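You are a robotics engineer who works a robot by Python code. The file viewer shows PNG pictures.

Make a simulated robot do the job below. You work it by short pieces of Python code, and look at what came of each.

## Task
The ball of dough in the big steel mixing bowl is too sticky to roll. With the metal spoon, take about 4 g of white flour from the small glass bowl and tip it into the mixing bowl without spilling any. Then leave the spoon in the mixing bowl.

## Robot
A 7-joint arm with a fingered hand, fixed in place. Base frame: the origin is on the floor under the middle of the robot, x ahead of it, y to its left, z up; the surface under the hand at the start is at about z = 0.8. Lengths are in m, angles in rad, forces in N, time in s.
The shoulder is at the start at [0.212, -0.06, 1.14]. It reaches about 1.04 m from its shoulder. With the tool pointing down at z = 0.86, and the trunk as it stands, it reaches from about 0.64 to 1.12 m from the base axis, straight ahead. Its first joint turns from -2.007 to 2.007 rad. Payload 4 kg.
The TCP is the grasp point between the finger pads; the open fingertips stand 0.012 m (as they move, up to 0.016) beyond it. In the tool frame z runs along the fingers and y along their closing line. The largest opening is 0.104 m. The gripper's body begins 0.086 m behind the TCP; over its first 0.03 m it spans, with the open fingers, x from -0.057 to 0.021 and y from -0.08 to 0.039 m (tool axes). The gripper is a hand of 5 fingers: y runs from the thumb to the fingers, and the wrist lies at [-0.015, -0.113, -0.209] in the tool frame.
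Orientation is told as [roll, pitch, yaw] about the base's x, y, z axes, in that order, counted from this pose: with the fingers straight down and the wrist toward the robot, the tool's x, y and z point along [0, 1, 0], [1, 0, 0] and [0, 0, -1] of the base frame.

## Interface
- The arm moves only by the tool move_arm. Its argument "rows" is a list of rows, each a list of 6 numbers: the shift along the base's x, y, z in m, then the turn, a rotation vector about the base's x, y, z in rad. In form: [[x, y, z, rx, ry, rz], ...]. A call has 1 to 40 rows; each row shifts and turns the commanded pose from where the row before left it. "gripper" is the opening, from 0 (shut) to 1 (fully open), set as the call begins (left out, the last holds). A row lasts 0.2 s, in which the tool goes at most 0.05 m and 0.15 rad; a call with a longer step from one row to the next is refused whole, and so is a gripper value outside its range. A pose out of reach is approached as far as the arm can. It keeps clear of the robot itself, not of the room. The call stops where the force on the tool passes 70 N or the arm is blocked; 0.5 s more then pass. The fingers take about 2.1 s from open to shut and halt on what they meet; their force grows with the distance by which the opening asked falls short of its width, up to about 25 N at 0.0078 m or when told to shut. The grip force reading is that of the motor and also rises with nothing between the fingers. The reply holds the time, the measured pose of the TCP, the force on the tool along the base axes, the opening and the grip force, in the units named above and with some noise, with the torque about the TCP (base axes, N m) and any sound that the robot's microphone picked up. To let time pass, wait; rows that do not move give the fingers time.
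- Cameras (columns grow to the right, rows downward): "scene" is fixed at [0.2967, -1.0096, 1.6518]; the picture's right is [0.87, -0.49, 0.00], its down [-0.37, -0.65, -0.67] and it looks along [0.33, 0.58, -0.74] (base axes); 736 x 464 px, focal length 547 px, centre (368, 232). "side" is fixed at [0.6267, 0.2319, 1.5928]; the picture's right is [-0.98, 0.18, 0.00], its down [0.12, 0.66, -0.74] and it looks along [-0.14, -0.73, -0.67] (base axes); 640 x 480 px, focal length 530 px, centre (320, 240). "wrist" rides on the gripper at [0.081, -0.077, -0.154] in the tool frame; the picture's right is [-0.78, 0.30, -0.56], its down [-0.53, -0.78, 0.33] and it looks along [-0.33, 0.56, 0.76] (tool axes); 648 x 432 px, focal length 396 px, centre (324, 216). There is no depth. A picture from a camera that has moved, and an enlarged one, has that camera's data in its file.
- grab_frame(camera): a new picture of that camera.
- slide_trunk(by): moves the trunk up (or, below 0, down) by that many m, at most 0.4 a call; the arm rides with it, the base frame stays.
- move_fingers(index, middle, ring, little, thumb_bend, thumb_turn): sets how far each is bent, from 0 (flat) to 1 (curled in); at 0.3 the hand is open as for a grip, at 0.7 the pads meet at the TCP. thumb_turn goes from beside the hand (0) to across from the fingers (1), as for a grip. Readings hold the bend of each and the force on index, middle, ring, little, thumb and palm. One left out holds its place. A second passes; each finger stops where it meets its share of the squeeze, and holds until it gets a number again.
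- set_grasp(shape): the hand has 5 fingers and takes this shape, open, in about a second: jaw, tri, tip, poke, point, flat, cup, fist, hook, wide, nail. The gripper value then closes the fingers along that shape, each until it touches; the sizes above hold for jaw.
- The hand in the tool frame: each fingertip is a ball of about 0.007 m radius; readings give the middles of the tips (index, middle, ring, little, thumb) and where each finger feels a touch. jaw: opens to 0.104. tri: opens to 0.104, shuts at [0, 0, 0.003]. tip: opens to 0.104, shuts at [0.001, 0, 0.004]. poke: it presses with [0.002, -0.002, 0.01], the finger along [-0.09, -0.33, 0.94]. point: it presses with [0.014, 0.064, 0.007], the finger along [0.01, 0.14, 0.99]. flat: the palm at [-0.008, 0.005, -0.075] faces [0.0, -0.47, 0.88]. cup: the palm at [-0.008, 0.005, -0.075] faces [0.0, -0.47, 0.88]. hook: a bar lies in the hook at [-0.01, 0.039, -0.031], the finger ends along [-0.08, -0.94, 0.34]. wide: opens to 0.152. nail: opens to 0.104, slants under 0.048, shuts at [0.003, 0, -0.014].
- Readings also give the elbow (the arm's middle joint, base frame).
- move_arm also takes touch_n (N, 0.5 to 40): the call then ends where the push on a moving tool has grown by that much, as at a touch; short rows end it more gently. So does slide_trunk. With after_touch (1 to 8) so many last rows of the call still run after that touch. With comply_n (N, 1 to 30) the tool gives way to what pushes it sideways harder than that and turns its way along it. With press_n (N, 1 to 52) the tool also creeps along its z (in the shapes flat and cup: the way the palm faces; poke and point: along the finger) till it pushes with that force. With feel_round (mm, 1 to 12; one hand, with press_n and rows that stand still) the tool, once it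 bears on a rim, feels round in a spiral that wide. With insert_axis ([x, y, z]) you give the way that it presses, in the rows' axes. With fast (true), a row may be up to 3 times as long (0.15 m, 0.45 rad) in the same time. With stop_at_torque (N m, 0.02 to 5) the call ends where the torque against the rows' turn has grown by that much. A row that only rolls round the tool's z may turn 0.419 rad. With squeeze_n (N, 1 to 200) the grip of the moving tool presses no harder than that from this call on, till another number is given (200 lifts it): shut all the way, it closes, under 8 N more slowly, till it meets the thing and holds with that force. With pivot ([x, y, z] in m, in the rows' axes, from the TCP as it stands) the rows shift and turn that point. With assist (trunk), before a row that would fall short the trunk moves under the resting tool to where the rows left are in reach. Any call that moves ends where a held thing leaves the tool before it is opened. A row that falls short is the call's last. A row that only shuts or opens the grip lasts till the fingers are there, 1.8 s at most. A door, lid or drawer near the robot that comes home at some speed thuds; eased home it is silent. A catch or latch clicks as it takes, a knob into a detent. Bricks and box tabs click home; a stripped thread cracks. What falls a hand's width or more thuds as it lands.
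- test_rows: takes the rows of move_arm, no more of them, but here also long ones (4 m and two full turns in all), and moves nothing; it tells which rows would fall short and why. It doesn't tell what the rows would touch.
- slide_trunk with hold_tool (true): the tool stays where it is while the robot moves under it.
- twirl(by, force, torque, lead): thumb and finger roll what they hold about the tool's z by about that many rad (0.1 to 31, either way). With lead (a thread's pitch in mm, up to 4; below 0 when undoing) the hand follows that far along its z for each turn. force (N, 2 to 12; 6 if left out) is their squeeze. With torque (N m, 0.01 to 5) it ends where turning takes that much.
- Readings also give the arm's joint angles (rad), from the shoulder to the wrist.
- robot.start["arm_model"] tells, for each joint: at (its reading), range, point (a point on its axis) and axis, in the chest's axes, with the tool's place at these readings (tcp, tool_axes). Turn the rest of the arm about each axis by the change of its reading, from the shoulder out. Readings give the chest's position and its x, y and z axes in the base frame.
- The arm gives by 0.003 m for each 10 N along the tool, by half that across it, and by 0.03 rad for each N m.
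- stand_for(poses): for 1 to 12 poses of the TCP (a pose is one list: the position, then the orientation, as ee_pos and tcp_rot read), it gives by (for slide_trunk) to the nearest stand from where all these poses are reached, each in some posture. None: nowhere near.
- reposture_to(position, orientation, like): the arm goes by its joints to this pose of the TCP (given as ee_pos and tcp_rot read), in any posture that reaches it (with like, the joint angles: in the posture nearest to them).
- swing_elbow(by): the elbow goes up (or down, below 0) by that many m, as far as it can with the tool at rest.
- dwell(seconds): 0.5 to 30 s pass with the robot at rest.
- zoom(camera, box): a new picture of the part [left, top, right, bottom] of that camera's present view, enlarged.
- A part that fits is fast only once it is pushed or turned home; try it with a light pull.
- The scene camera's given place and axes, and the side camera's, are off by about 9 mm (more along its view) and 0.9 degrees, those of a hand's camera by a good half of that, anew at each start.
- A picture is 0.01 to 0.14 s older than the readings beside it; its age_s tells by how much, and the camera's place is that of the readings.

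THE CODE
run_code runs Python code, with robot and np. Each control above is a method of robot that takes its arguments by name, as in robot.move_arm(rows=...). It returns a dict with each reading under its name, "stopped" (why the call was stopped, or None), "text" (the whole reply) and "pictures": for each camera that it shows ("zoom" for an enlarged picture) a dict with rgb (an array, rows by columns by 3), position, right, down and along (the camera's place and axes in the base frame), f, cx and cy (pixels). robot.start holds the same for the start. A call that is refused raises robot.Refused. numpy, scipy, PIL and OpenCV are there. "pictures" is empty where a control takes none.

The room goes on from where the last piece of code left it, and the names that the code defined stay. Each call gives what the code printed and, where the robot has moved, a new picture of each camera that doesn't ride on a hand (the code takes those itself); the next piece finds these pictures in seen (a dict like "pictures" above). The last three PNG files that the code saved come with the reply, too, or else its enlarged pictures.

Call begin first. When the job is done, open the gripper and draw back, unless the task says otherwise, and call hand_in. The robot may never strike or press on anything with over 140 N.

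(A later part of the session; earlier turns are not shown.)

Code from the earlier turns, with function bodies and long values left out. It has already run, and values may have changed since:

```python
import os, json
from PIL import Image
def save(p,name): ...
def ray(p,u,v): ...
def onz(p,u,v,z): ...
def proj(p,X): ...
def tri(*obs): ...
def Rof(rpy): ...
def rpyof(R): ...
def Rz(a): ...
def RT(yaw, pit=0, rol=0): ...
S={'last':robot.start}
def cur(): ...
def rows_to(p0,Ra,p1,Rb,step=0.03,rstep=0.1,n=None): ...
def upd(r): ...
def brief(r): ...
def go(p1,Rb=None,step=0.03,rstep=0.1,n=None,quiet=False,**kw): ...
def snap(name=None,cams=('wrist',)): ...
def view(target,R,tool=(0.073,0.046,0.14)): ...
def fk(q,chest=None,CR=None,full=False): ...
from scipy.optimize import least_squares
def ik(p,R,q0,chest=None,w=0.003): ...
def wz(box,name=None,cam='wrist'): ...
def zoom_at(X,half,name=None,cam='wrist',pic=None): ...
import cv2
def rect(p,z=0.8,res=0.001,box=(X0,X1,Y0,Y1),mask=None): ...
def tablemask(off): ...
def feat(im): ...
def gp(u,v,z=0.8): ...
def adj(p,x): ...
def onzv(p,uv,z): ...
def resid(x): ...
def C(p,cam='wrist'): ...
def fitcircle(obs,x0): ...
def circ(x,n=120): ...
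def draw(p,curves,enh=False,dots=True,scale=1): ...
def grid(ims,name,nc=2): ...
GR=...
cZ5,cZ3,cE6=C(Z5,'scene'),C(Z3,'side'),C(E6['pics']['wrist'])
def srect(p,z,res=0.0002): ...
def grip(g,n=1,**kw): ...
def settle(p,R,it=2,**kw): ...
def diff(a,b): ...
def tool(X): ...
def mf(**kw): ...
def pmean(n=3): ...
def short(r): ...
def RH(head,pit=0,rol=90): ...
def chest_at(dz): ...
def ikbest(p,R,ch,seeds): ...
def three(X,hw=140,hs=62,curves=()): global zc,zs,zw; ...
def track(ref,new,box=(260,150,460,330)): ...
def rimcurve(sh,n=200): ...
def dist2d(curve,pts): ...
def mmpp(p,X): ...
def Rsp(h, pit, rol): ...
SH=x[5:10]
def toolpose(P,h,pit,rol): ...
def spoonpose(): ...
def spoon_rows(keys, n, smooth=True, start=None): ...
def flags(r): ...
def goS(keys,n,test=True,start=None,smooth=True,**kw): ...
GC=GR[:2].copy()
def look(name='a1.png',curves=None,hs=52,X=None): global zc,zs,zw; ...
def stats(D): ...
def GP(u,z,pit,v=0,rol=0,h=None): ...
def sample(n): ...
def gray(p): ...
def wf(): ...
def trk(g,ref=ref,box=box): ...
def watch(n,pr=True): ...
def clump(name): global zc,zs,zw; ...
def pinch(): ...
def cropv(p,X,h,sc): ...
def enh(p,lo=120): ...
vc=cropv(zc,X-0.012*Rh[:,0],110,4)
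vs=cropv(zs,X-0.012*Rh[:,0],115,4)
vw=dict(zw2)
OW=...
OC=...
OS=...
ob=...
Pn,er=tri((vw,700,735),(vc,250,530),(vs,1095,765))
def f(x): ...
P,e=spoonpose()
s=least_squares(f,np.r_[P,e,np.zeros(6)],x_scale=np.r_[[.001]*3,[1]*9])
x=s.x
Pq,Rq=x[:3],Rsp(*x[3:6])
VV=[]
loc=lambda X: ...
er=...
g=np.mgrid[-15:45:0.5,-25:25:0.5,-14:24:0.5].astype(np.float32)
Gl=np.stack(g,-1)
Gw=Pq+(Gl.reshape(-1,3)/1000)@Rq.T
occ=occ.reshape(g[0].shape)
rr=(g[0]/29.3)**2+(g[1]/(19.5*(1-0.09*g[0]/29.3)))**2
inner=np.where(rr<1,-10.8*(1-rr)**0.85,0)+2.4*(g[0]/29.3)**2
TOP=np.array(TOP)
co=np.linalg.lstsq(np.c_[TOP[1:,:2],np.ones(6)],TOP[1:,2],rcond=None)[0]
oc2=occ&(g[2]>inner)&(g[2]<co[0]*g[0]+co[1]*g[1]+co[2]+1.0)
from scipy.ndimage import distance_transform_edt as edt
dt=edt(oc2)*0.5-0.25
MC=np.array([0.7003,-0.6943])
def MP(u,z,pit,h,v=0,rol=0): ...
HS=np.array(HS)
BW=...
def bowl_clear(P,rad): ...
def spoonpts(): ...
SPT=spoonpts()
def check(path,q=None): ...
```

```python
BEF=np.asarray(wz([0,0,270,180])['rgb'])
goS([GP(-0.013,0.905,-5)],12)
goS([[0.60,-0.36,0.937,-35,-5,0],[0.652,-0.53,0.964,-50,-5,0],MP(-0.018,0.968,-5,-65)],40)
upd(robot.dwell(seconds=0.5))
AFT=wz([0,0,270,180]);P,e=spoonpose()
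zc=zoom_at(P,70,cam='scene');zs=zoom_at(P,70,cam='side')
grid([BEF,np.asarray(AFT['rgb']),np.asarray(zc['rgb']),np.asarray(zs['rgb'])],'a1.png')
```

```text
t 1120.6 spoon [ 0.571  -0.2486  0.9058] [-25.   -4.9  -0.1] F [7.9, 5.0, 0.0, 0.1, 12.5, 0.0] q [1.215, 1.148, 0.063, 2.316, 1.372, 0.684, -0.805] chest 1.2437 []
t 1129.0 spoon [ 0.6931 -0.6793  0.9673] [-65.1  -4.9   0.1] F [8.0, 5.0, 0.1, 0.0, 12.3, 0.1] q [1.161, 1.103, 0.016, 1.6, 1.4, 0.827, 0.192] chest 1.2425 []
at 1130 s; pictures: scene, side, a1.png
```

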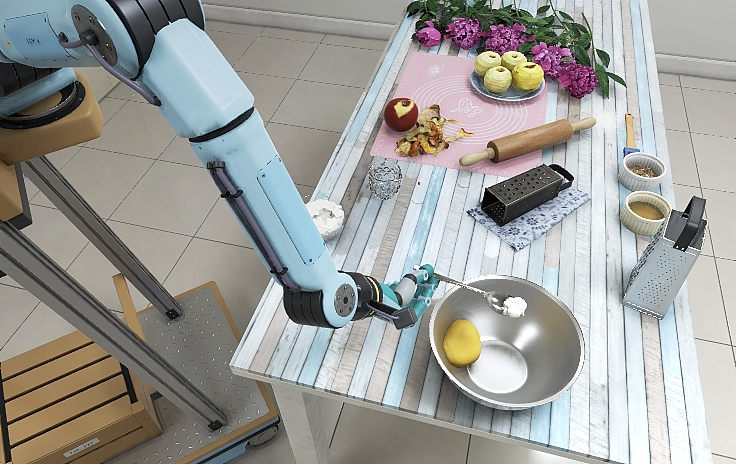

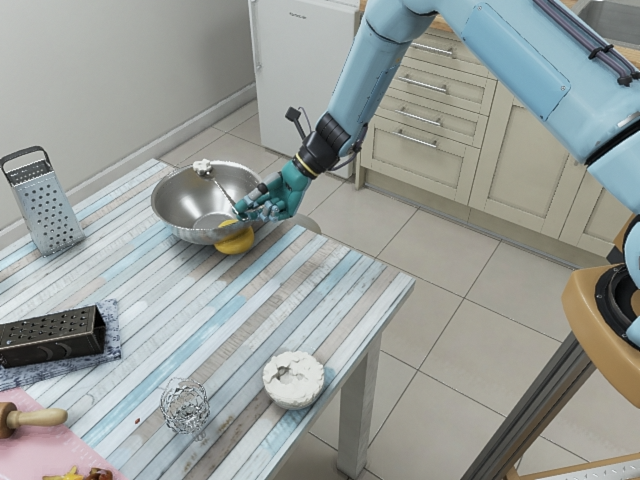

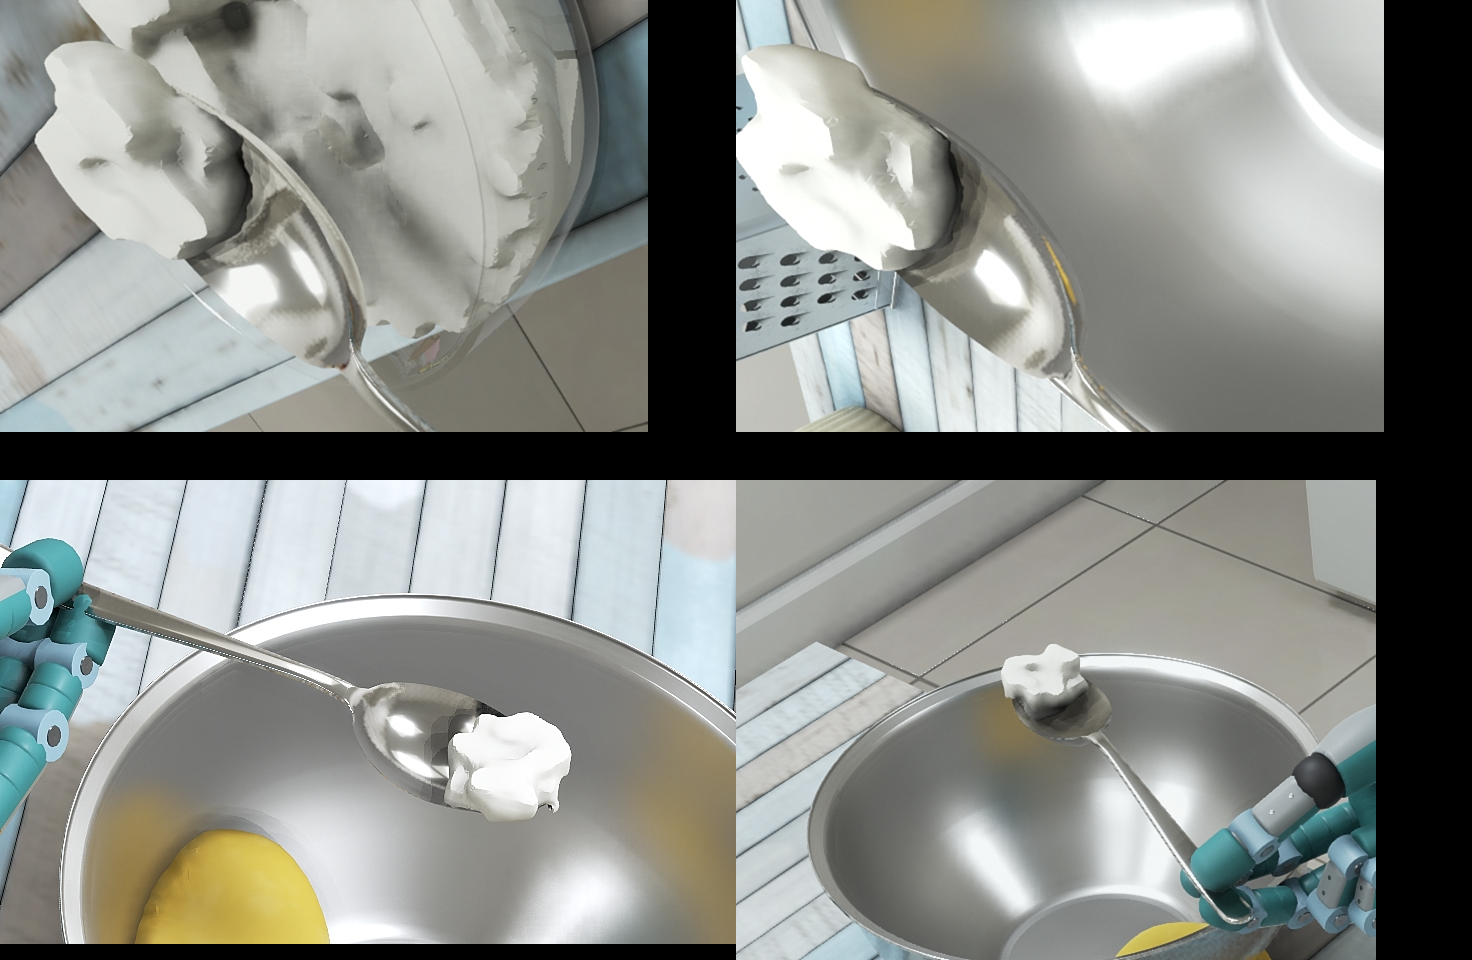

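```python
HM_=-103
goS([MP(-0.015,0.945,7,-85),MP(-0.014,0.918,18,HM_),MP(-0.012,0.89,31,HM_)],34)
def mixview():
    return [np.asarray(wz([0,0,390,260])['rgb']),np.asarray(wz([420,270,600,412],cam='scene')['rgb']),np.asarray(wz([140,150,275,252],cam='side')['rgb'])]
i0=mixview()
goS([MP(-0.01,0.868,48,HM_),MP(-0.008,0.86,62,HM_)],24)
upd(robot.dwell(seconds=1));i1=mixview();print(flags(S['last']))
grid(i0+i1,'a1.png',3)
```

```text
t 1136.5 spoon [ 0.7027 -0.682   0.8894] [-103.2   30.7   -0.2] F [7.8, 5.3, 0.0, 0.0, 12.6, 0.0] q [1.087, 1.105, 0.155, 1.587, 1.557, 0.625, 1.042] chest 1.243 []
t 1141.6 spoon [ 0.7024 -0.6874  0.8597] [-102.4   62.     0.6] F [7.3, 5.4, 0.1, 0.0, 12.5, 0.0] q [1.159, 1.26, 0.098, 1.21, 1.25, 1.138, 1.758] chest 1.243 []
[]
at 1143 s; pictures: scene, side
```

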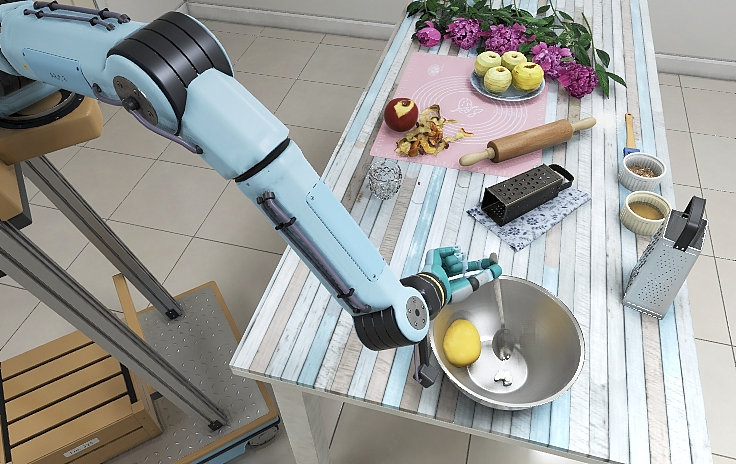

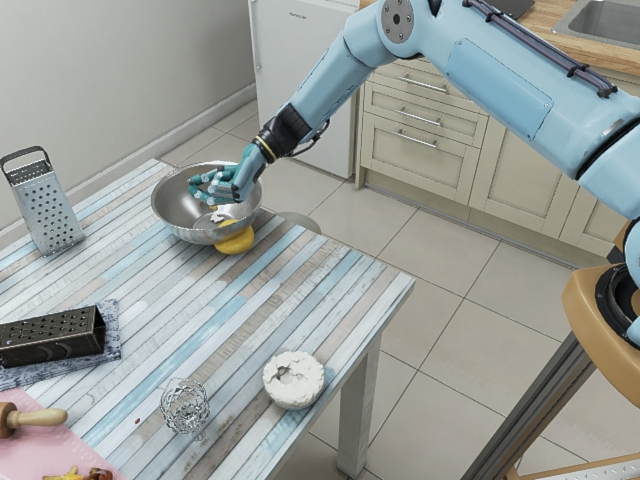

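```python
grid(i0+i1,'b1.png',3)
zc=C(wz([440,325,563,403],cam='scene'),'scene');Image.fromarray(draw(zc,[],scale=2)).save('b2.png');print(mmpp(zc,np.array([0.7,-0.7,0.805]))/2)
```

```text
0.1424516707258971
at 1143 s; pictures: b2.png
```

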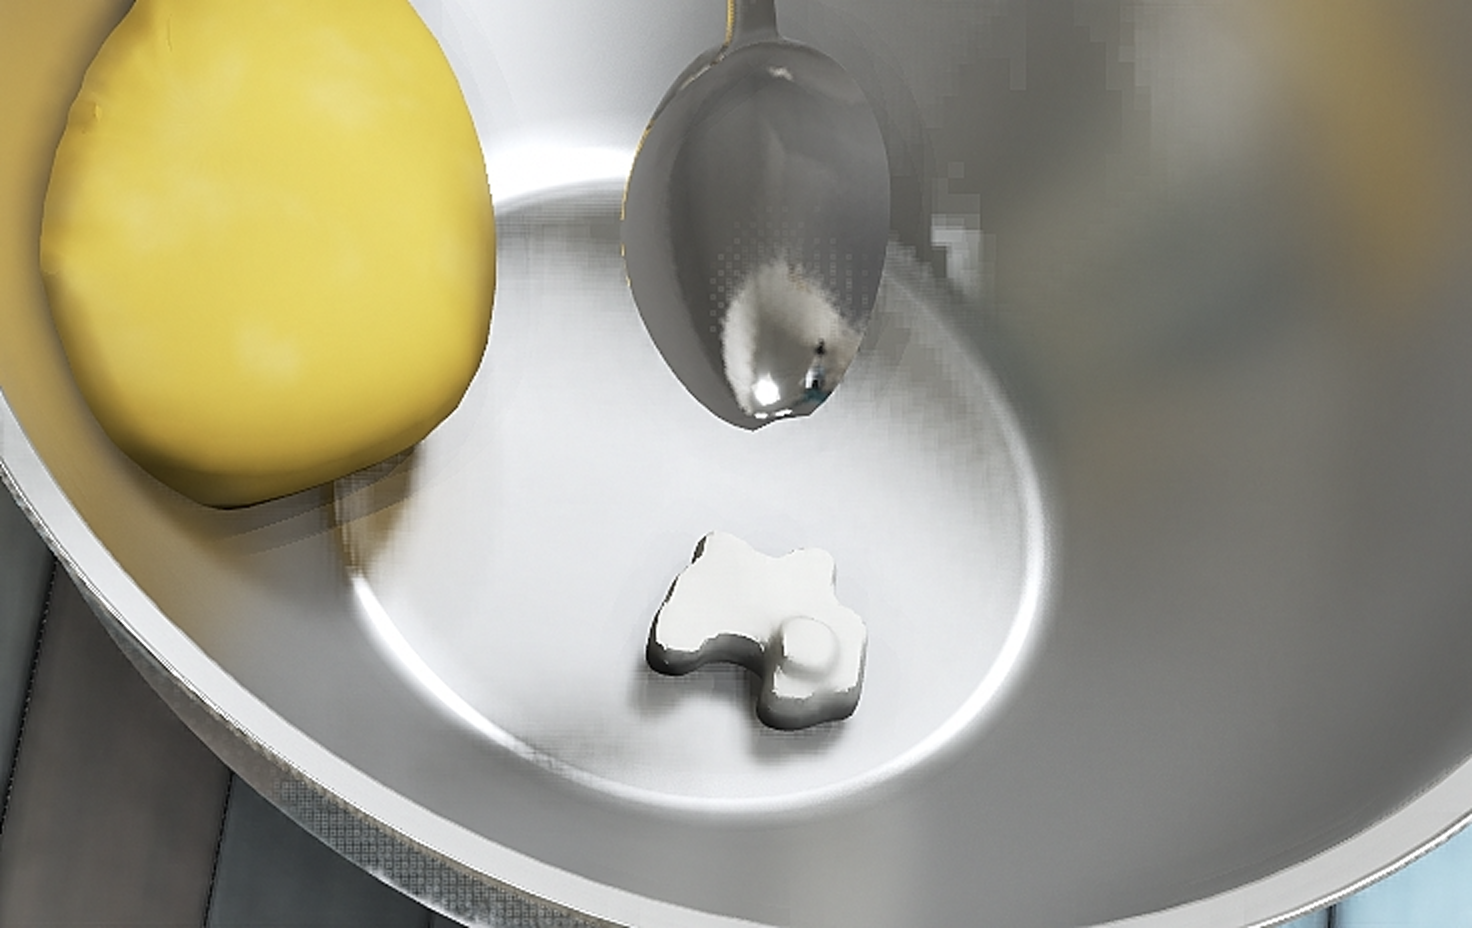

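View /workdir/runs/start0/b1.png

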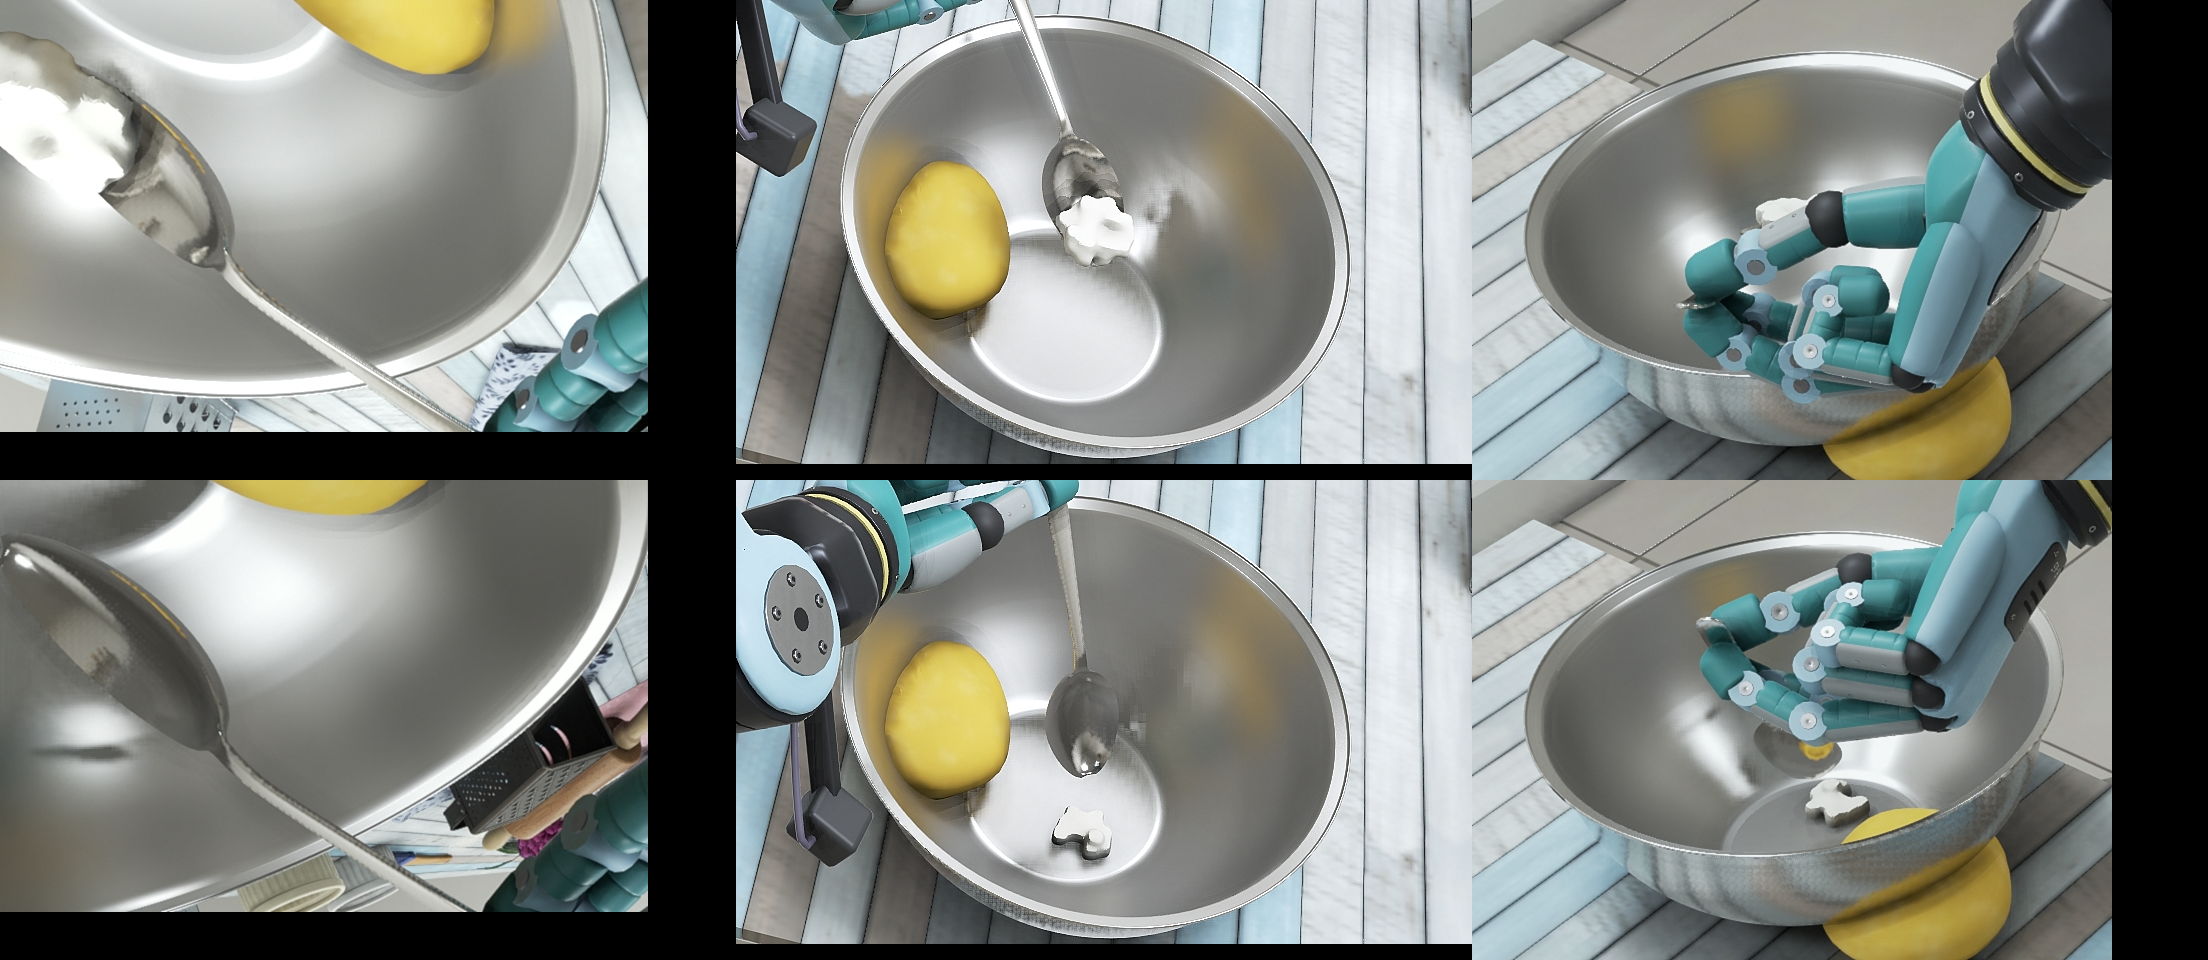

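```python
print(os.getcwd(),os.listdir('.'))
goS([MP(-0.012,0.89,35,HM_),MP(-0.015,0.945,7,-85),MP(-0.018,0.968,0,-65)],30)
upd(robot.dwell(seconds=0.5))
XF=onz(zc,760/2,630/2,0.808);print(XF)
zc=C(wz([440,325,563,403],cam='scene'),'scene');zs=C(zoom_at(XF,53,cam='side'),'side');wfp=C(wf());print(proj(wfp,XF))
Image.fromarray(draw(zc,[],scale=2)).save('c1.png');Image.fromarray(draw(zs,[],scale=2)).save('c2.png');save(wfp,'c3.png')
```

```text
/workdir/runs/start0 ['a1.png', 'now.json', '.link', 'a3.png', 'a2.png', '.new', '.mark', '.shown', 'b2.png', 'printed.txt', 'pics', 'b1.png']
t 1149.3 spoon [ 0.6904 -0.6781  0.9688] [-65.2   0.2  -0.2] F [7.9, 4.7, 0.0, 0.0, 12.3, 0.1] q [1.192, 1.08, 0.065, 1.587, 1.253, 0.815, 0.375] chest 1.244 []
[ 0.6923 -0.7205  0.808 ]
[241.1036 -74.0041]
at 1150 s; pictures: scene, side, c1.png, c2.png, c3.png
```

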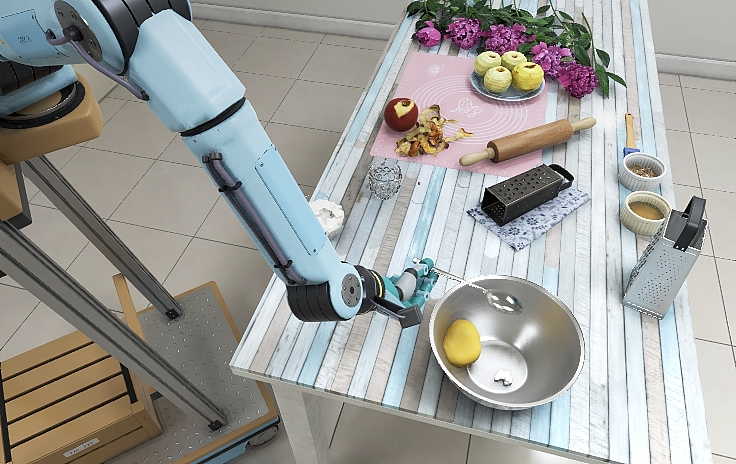

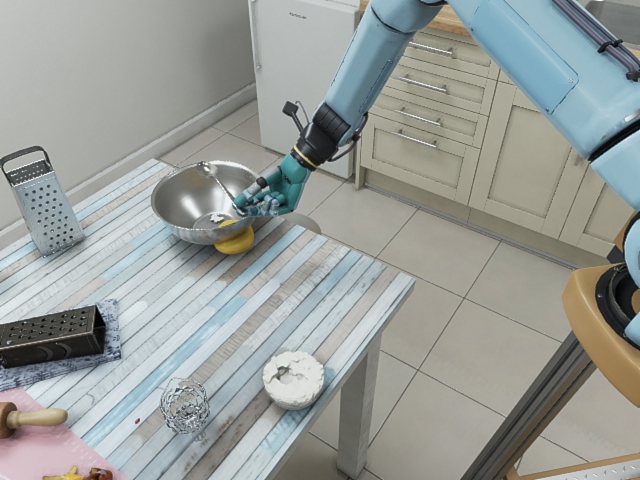

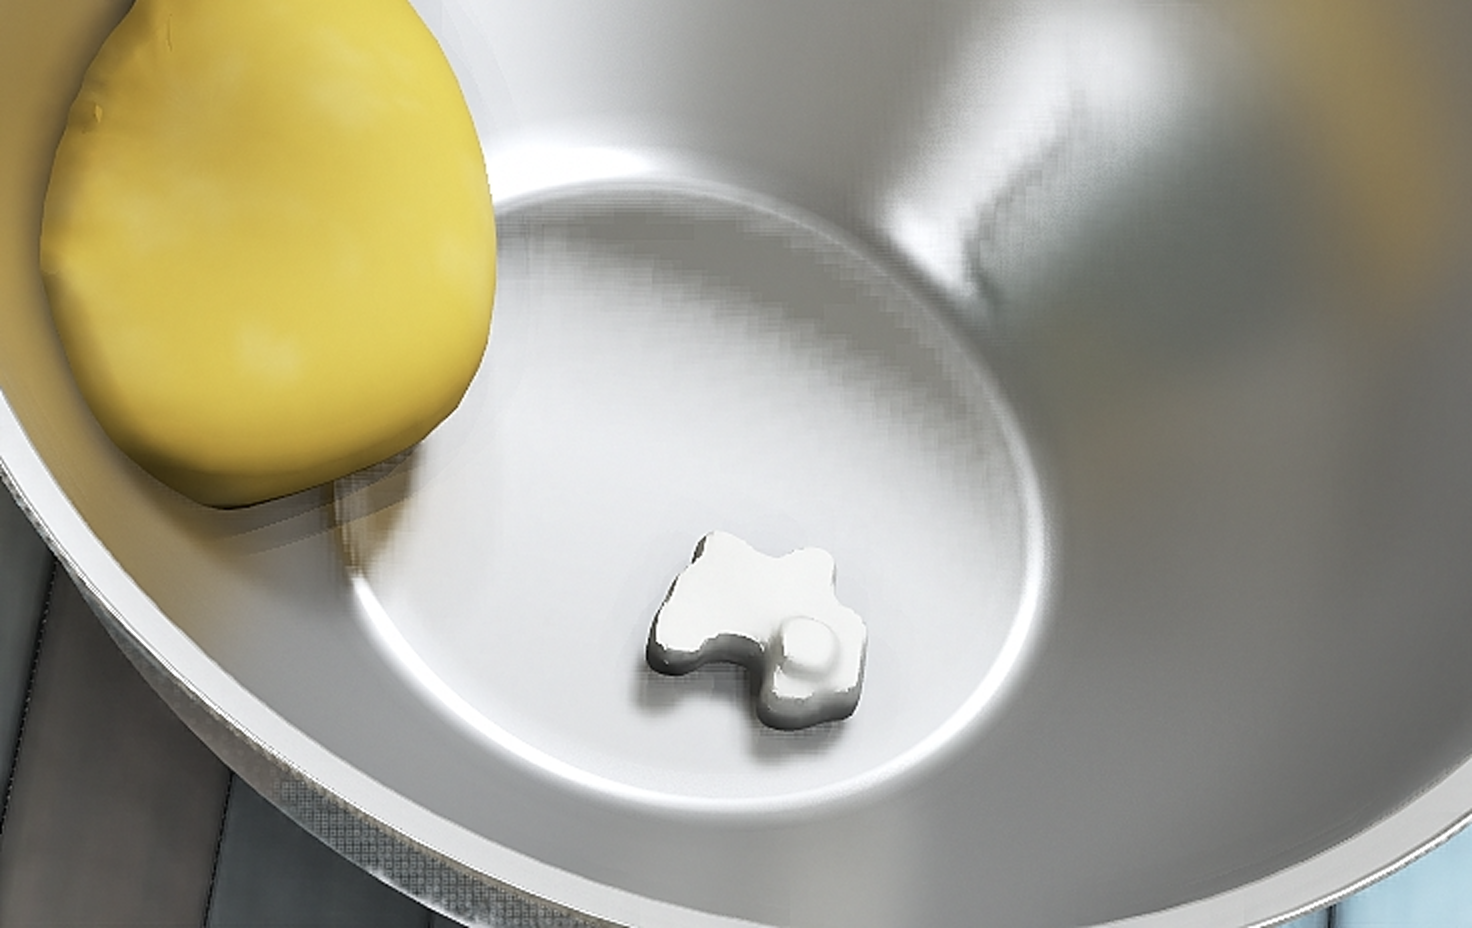

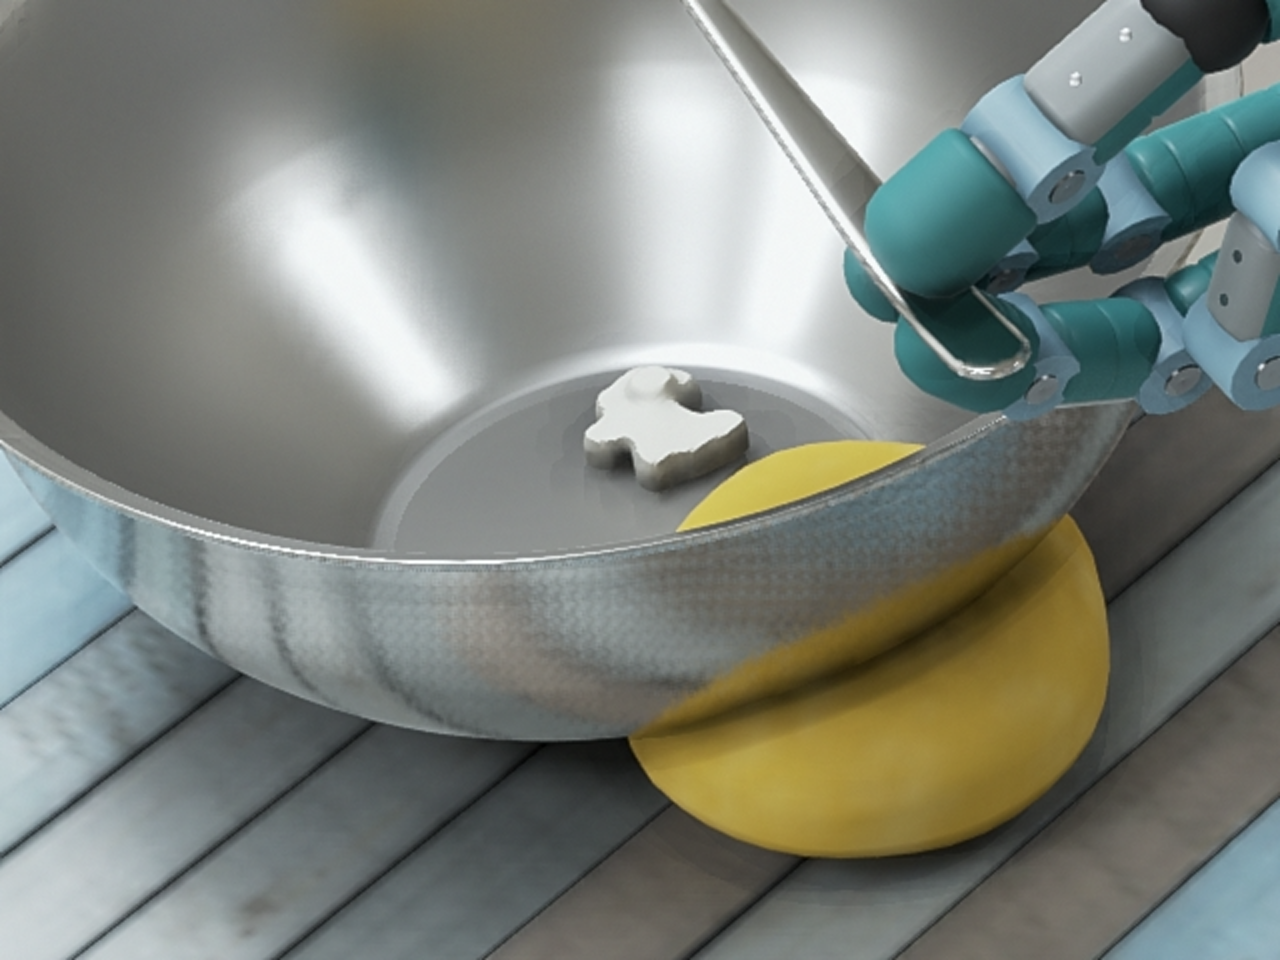

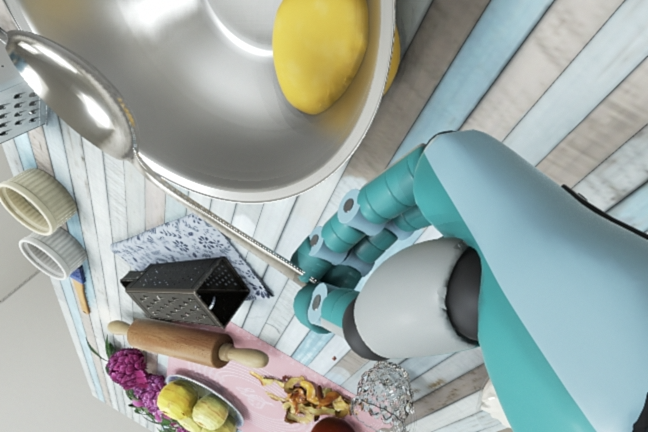

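```python
tgt=MP(0.01,0.975,10,-65,v=-0.03,rol=-28)
check([tgt]);goS([tgt],16);upd(robot.dwell(seconds=0.5))
wfp=C(wf());print(proj(wfp,XF));zw=C(zoom_at(XF,54));zc=C(wz([440,325,563,403],cam='scene'),'scene')
FV=[zw,zc,zs]
Image.fromarray(draw(zw,[],scale=2)).save('c1.png');print(zw['position']-XF,mmpp(zw,XF))
bx=(XF[0]-0.03,XF[0]+0.03,XF[1]-0.03,XF[1]+0.03)
def gridr(p,z):
    im=rect(p,z=z,res=0.0001,box=bx)[0].astype(np.uint8).copy()
    for i in range(0,601,50):
        for j in range(0,601,50): cv2.circle(im,(i,j),1,(255,0,0),-1)
    return im
grid([gridr(p,0.812) for p in FV],'c2.png',3)
for p in FV: o=p['position']-XF;print(o[:2]/o[2])
```

```text
[  0.677  -0.716   0.975 -65.     10.    -28.   ] q [ 0.86  1.02 -0.36  1.38  0.81  0.97  0.99] err 0.0 hand-bowl 0.077 3 hand z 0.976 spoon-bowl 0.091
t 1153.5 spoon [ 0.6795 -0.7161  0.9751] [-65.1  10.1 -28.1] F [7.6, 4.9, 0.0, 0.0, 12.1, 0.0] q [0.873, 1.016, -0.326, 1.374, 0.784, 0.956, 1.014] chest 1.244 []
[167.8969  49.1034]
[-0.1029  0.0062  0.3327] 0.12701664556514766
[-0.3094  0.0185]
[-0.4725 -0.3299]
[-0.081   1.2246]
at 1154 s; pictures: scene, side, c1.png, c2.png
```

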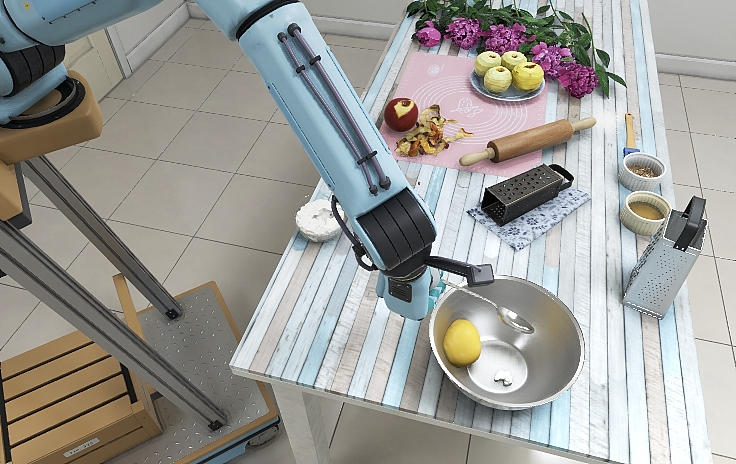

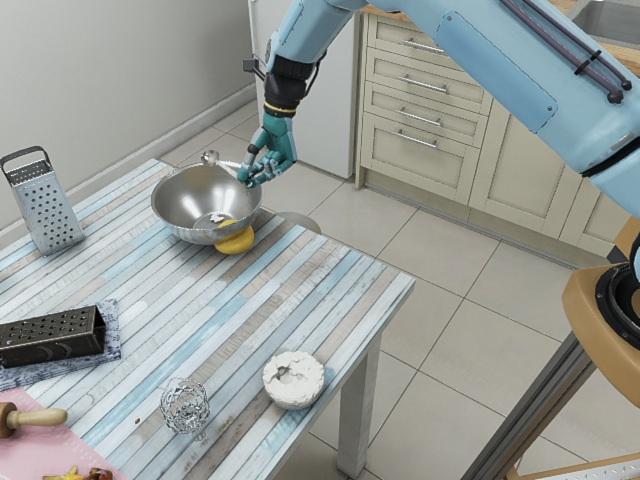

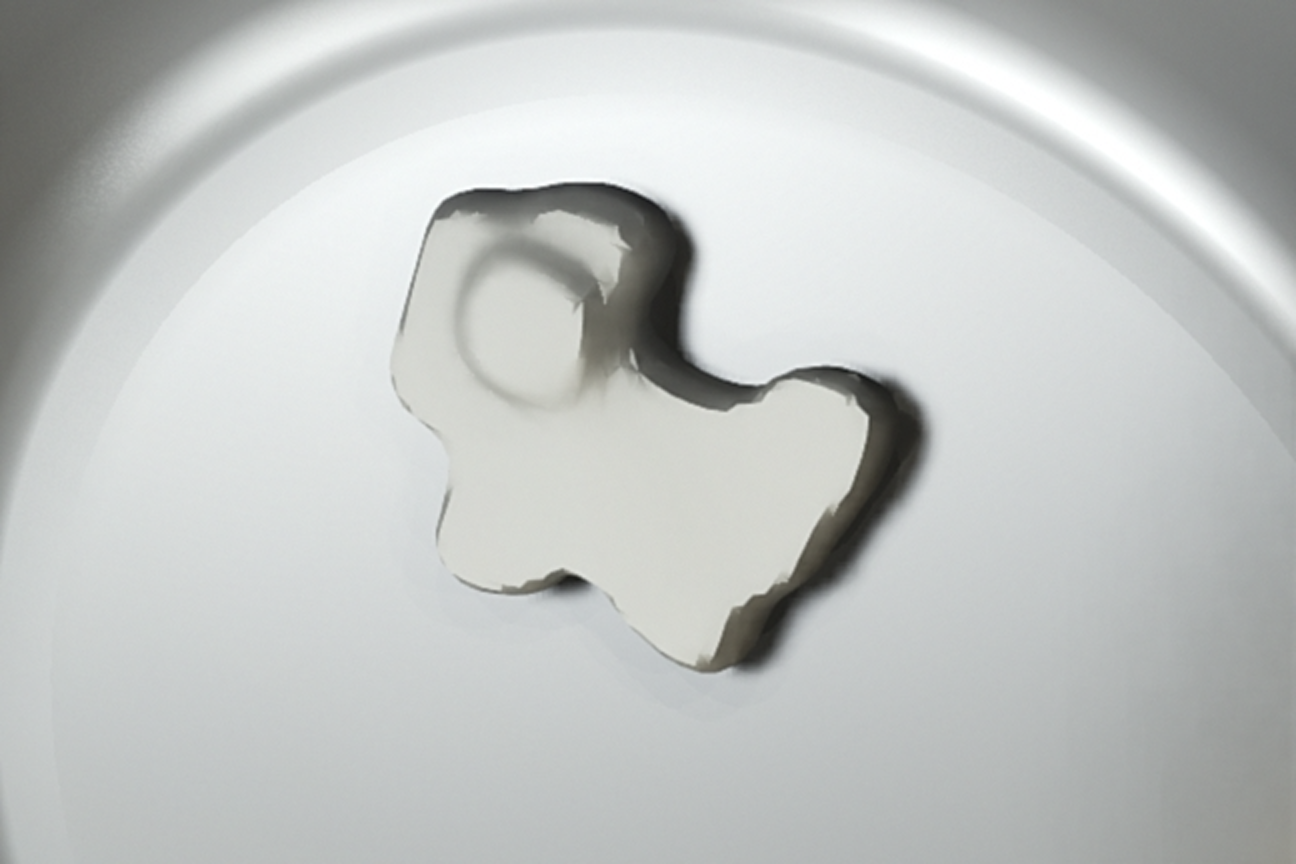

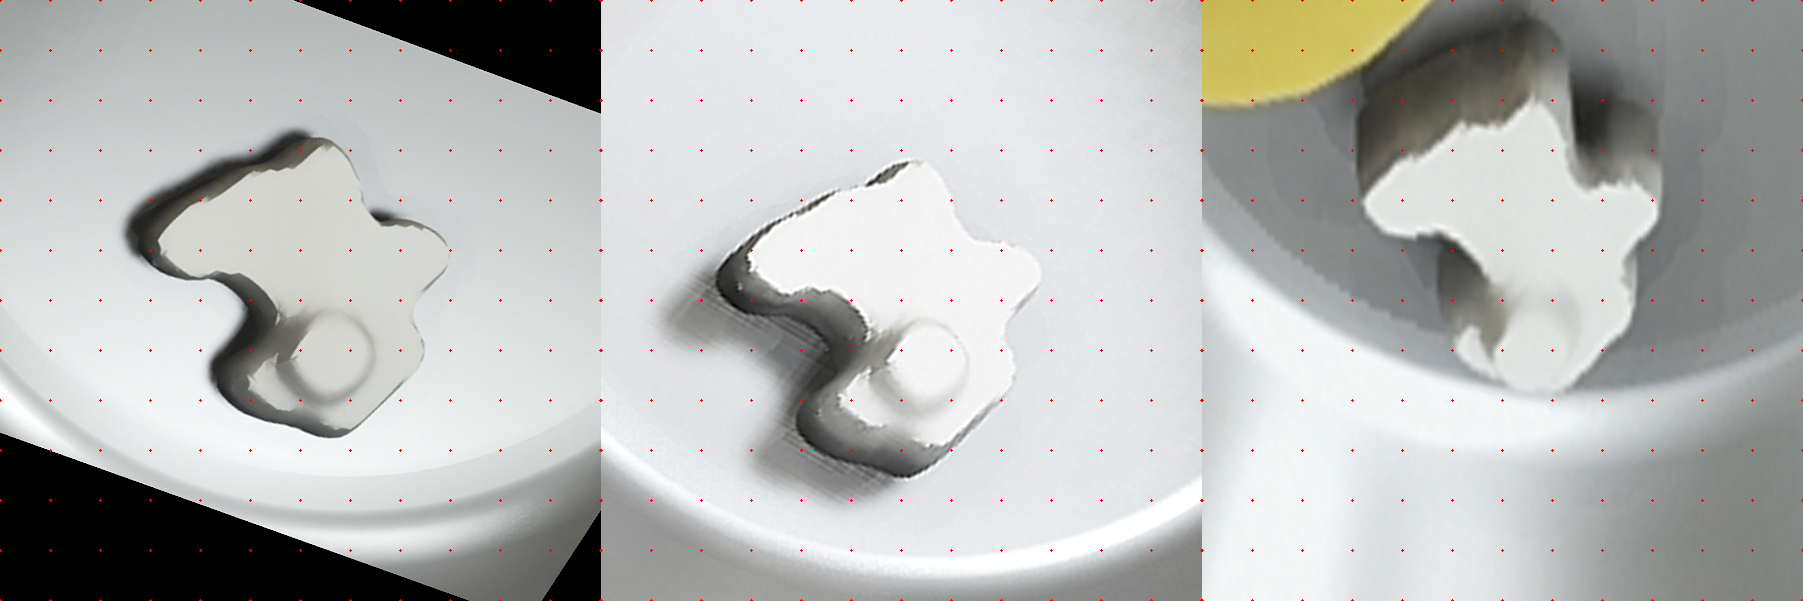

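```python
save(C(wf()),'c1.png')
goS([MP(-0.018,0.968,0,-65)],14)
goS([[0.652,-0.53,0.964,-50,-3,0],[0.60,-0.36,0.937,-35,-3,0],GP(-0.013,0.905,-3)],30)
goS([GP(-0.013,0.877,-3)],10)
upd(robot.dwell(seconds=1))
TB=[];pi_=[pinch()]
for k in range(4):
    D=sample(250);stats(D);TB.append(D);pi_.append(pinch())
    if len(D)<250: break
stats(np.vstack(TB));grid(pi_,'c2.png',5);look('c3.png')
```

```text
t 1157.2 spoon [ 0.6936 -0.6779  0.967 ] [-64.8  -0.2  -0. ] F [7.9, 4.9, 0.0, 0.0, 12.2, 0.1] q [1.206, 1.089, 0.084, 1.58, 1.237, 0.81, 0.368] chest 1.244 []
t 1163.5 spoon [ 0.5689 -0.2509  0.9066] [-25.1  -2.7   0.1] F [8.0, 4.5, 0.0, 0.1, 12.1, 0.0] q [1.344, 1.14, 0.188, 2.323, 1.23, 0.55, -0.658] chest 1.2437 []
t 1165.7 spoon [ 0.5722 -0.2488  0.8762] [-25.1  -3.    0.1] F [7.9, 5.4, 0.0, 0.1, 12.9, 0.0] q [1.342, 1.222, 0.188, 2.274, 1.269, 0.532, -0.717] chest 1.2434 []
n 250 dt 77.0 Fz -0.4423+-0.0192 Twrist 0.0433+-0.0012 Tfing 0.0341+-0.0006 idx 8.1508+-0.0382 mid 5.4576+-0.0296 th 13.1344+-0.0361 x [ 0.009  -0.0079 -0.0003] z [0.0039 0.0034 0.0035]
n 250 dt 76.8 Fz -0.4396+-0.0196 Twrist 0.0424+-0.0013 Tfing 0.0360+-0.0006 idx 7.8640+-0.0168 mid 5.0888+-0.0240 th 12.4520+-0.0169 x [ 0.0091 -0.008  -0.0004] z [0.004  0.0039 0.004 ]
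n 250 dt 76.7 Fz -0.4810+-0.0188 Twrist 0.0438+-0.0012 Tfing 0.0427+-0.0005 idx 8.9688+-0.0277 mid 4.8952+-0.0157 th 13.4512+-0.0293 x [ 0.0095 -0.0078  0.0003] z [0.004  0.0039 0.0037]
n 250 dt 78.0 Fz -0.4425+-0.0190 Twrist 0.0442+-0.0012 Tfing 0.0417+-0.0007 idx 9.1476+-0.0261 mid 5.5464+-0.0297 th 14.2328+-0.0244 x [ 0.0096 -0.0075  0.0003] z [0.004  0.0035 0.0035]
n 1000 dt 309.4 Fz -0.4514+-0.0096 Twrist 0.0434+-0.0006 Tfing 0.0386+-0.0003 idx 8.5328+-0.0221 mid 5.2470+-0.0152 th 13.3176+-0.0245 x [ 0.0093 -0.0078 -0.    ] z [0.004  0.0037 0.0037]
at 1476 s; pictures: scene, side, c1.png, c3.png
```

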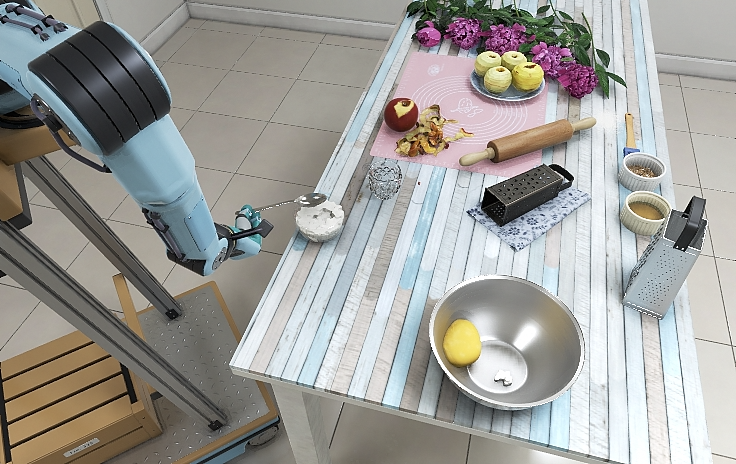

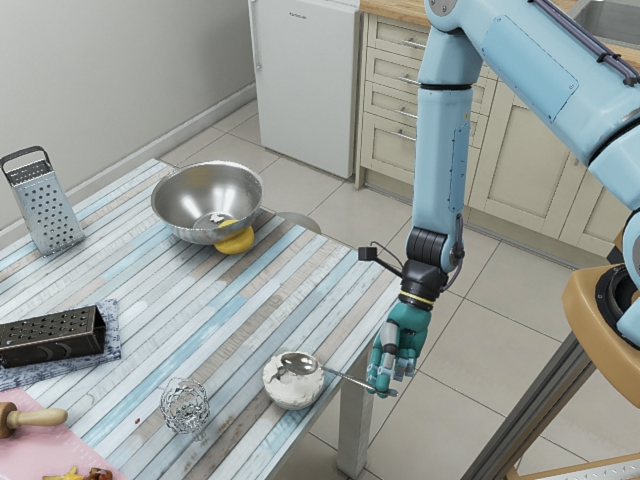

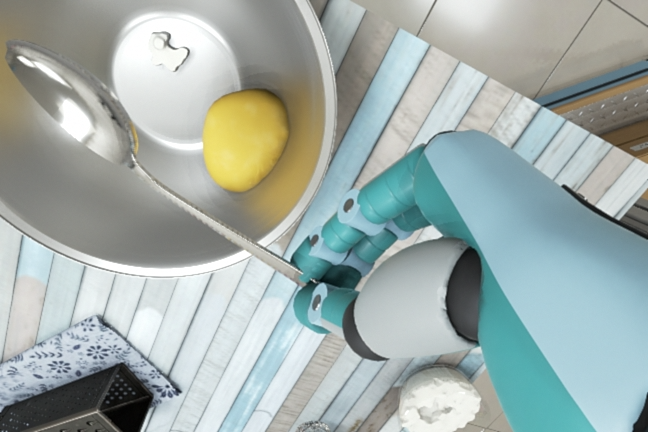

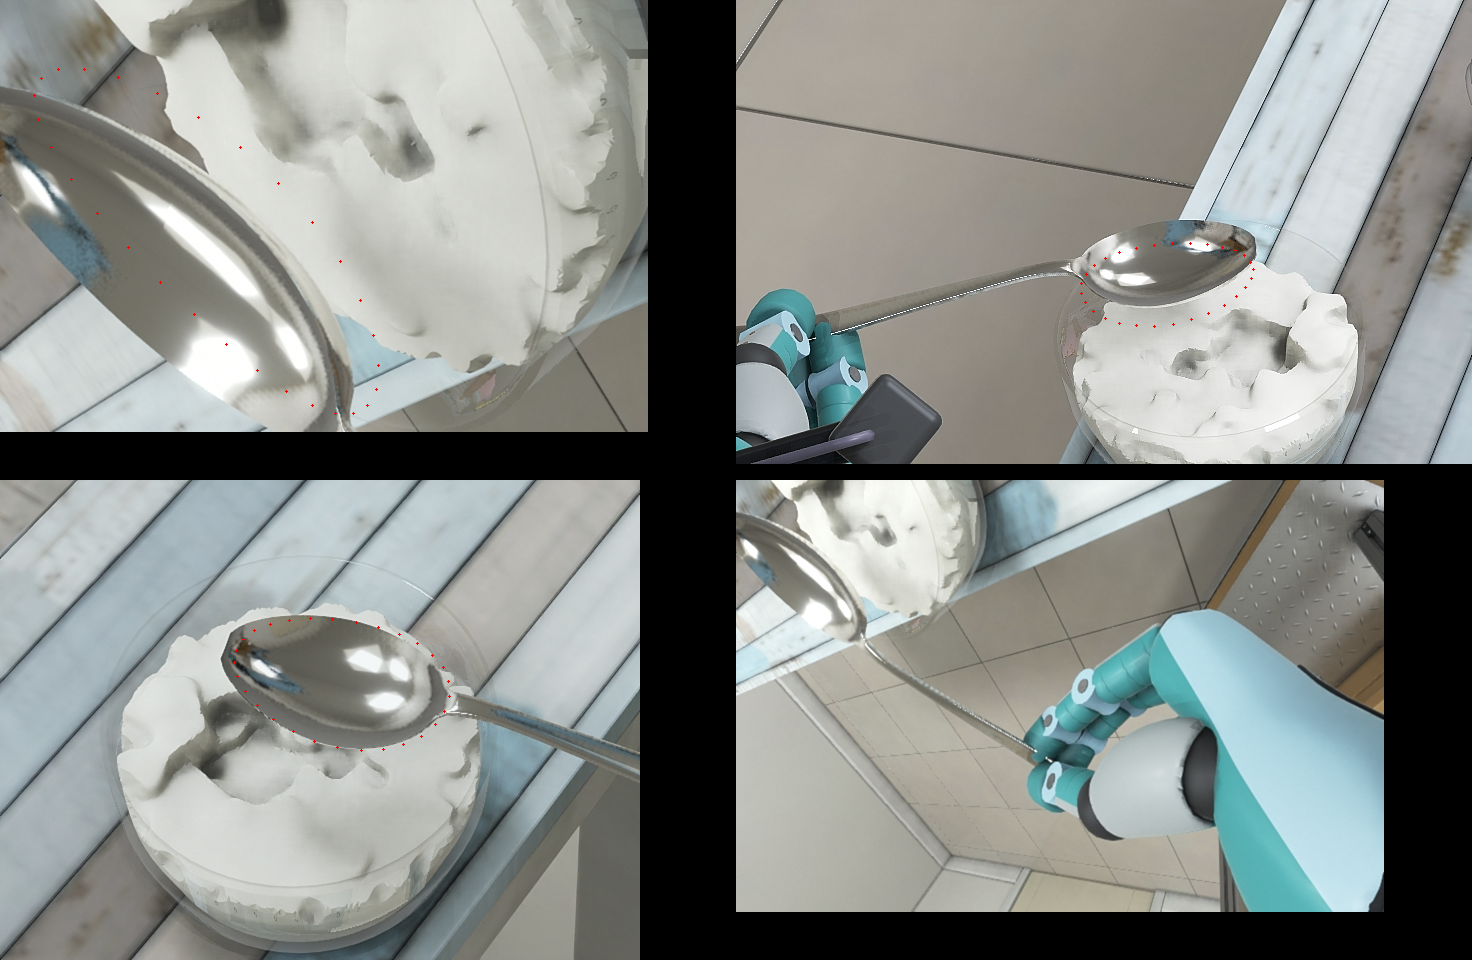

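```python
grid(pi_,'d1.png',5)
k=[GC[0]+0.045,GC[1]-0.035,0.93,5,10,-25]
goS([GP(-0.005,0.915,0),k],22);upd(robot.dwell(seconds=0.5))
G3=np.r_[GC,0.842];wfp=C(wf());print(proj(wfp,G3))
zw=C(zoom_at(G3,130));zc=C(zoom_at(G3,61,cam='scene'),'scene');zs=C(zoom_at(G3,53,cam='side'),'side')
bx=(GC[0]-0.06,GC[0]+0.06,GC[1]-0.06,GC[1]+0.06)
def gridr(p,z,res=0.0002):
    im=rect(p,z=z,res=res,box=bx)[0].astype(np.float32);b=cv2.GaussianBlur(im,(0,0),14);im=np.clip((b-40)*1.1+(im-b)*2.2,0,255).astype(np.uint8).copy()
    for i in range(0,601,50):
        for j in range(0,601,50): cv2.circle(im,(i,j),2 if (i==300 and j==300) else 1,(255,0,0),-1)
    return im
grid([draw(p,[circ(GR,40)]) for p in (zw,zc,zs)],'d2.png',3);grid([gridr(p,0.842) for p in (zw,zc,zs)],'d3.png',3)
for p in (zw,zc,zs): o=p['position']-G3;print(o[:2]/o[2])
```

```text
t 1481.1 spoon [ 0.6296 -0.2894  0.9283] [  5.5  10.1 -25. ] F [8.9, 5.5, 0.0, 0.0, 14.0, 0.0] q [0.682, 0.846, -0.22, 2.018, 0.56, 0.723, 0.009] chest 1.2433 []
[180.4634 151.7546]
[ 0.0649 -0.5146]
[-0.3572 -0.9213]
[0.0616 0.656 ]
at 1482 s; pictures: scene, side, d3.png
```

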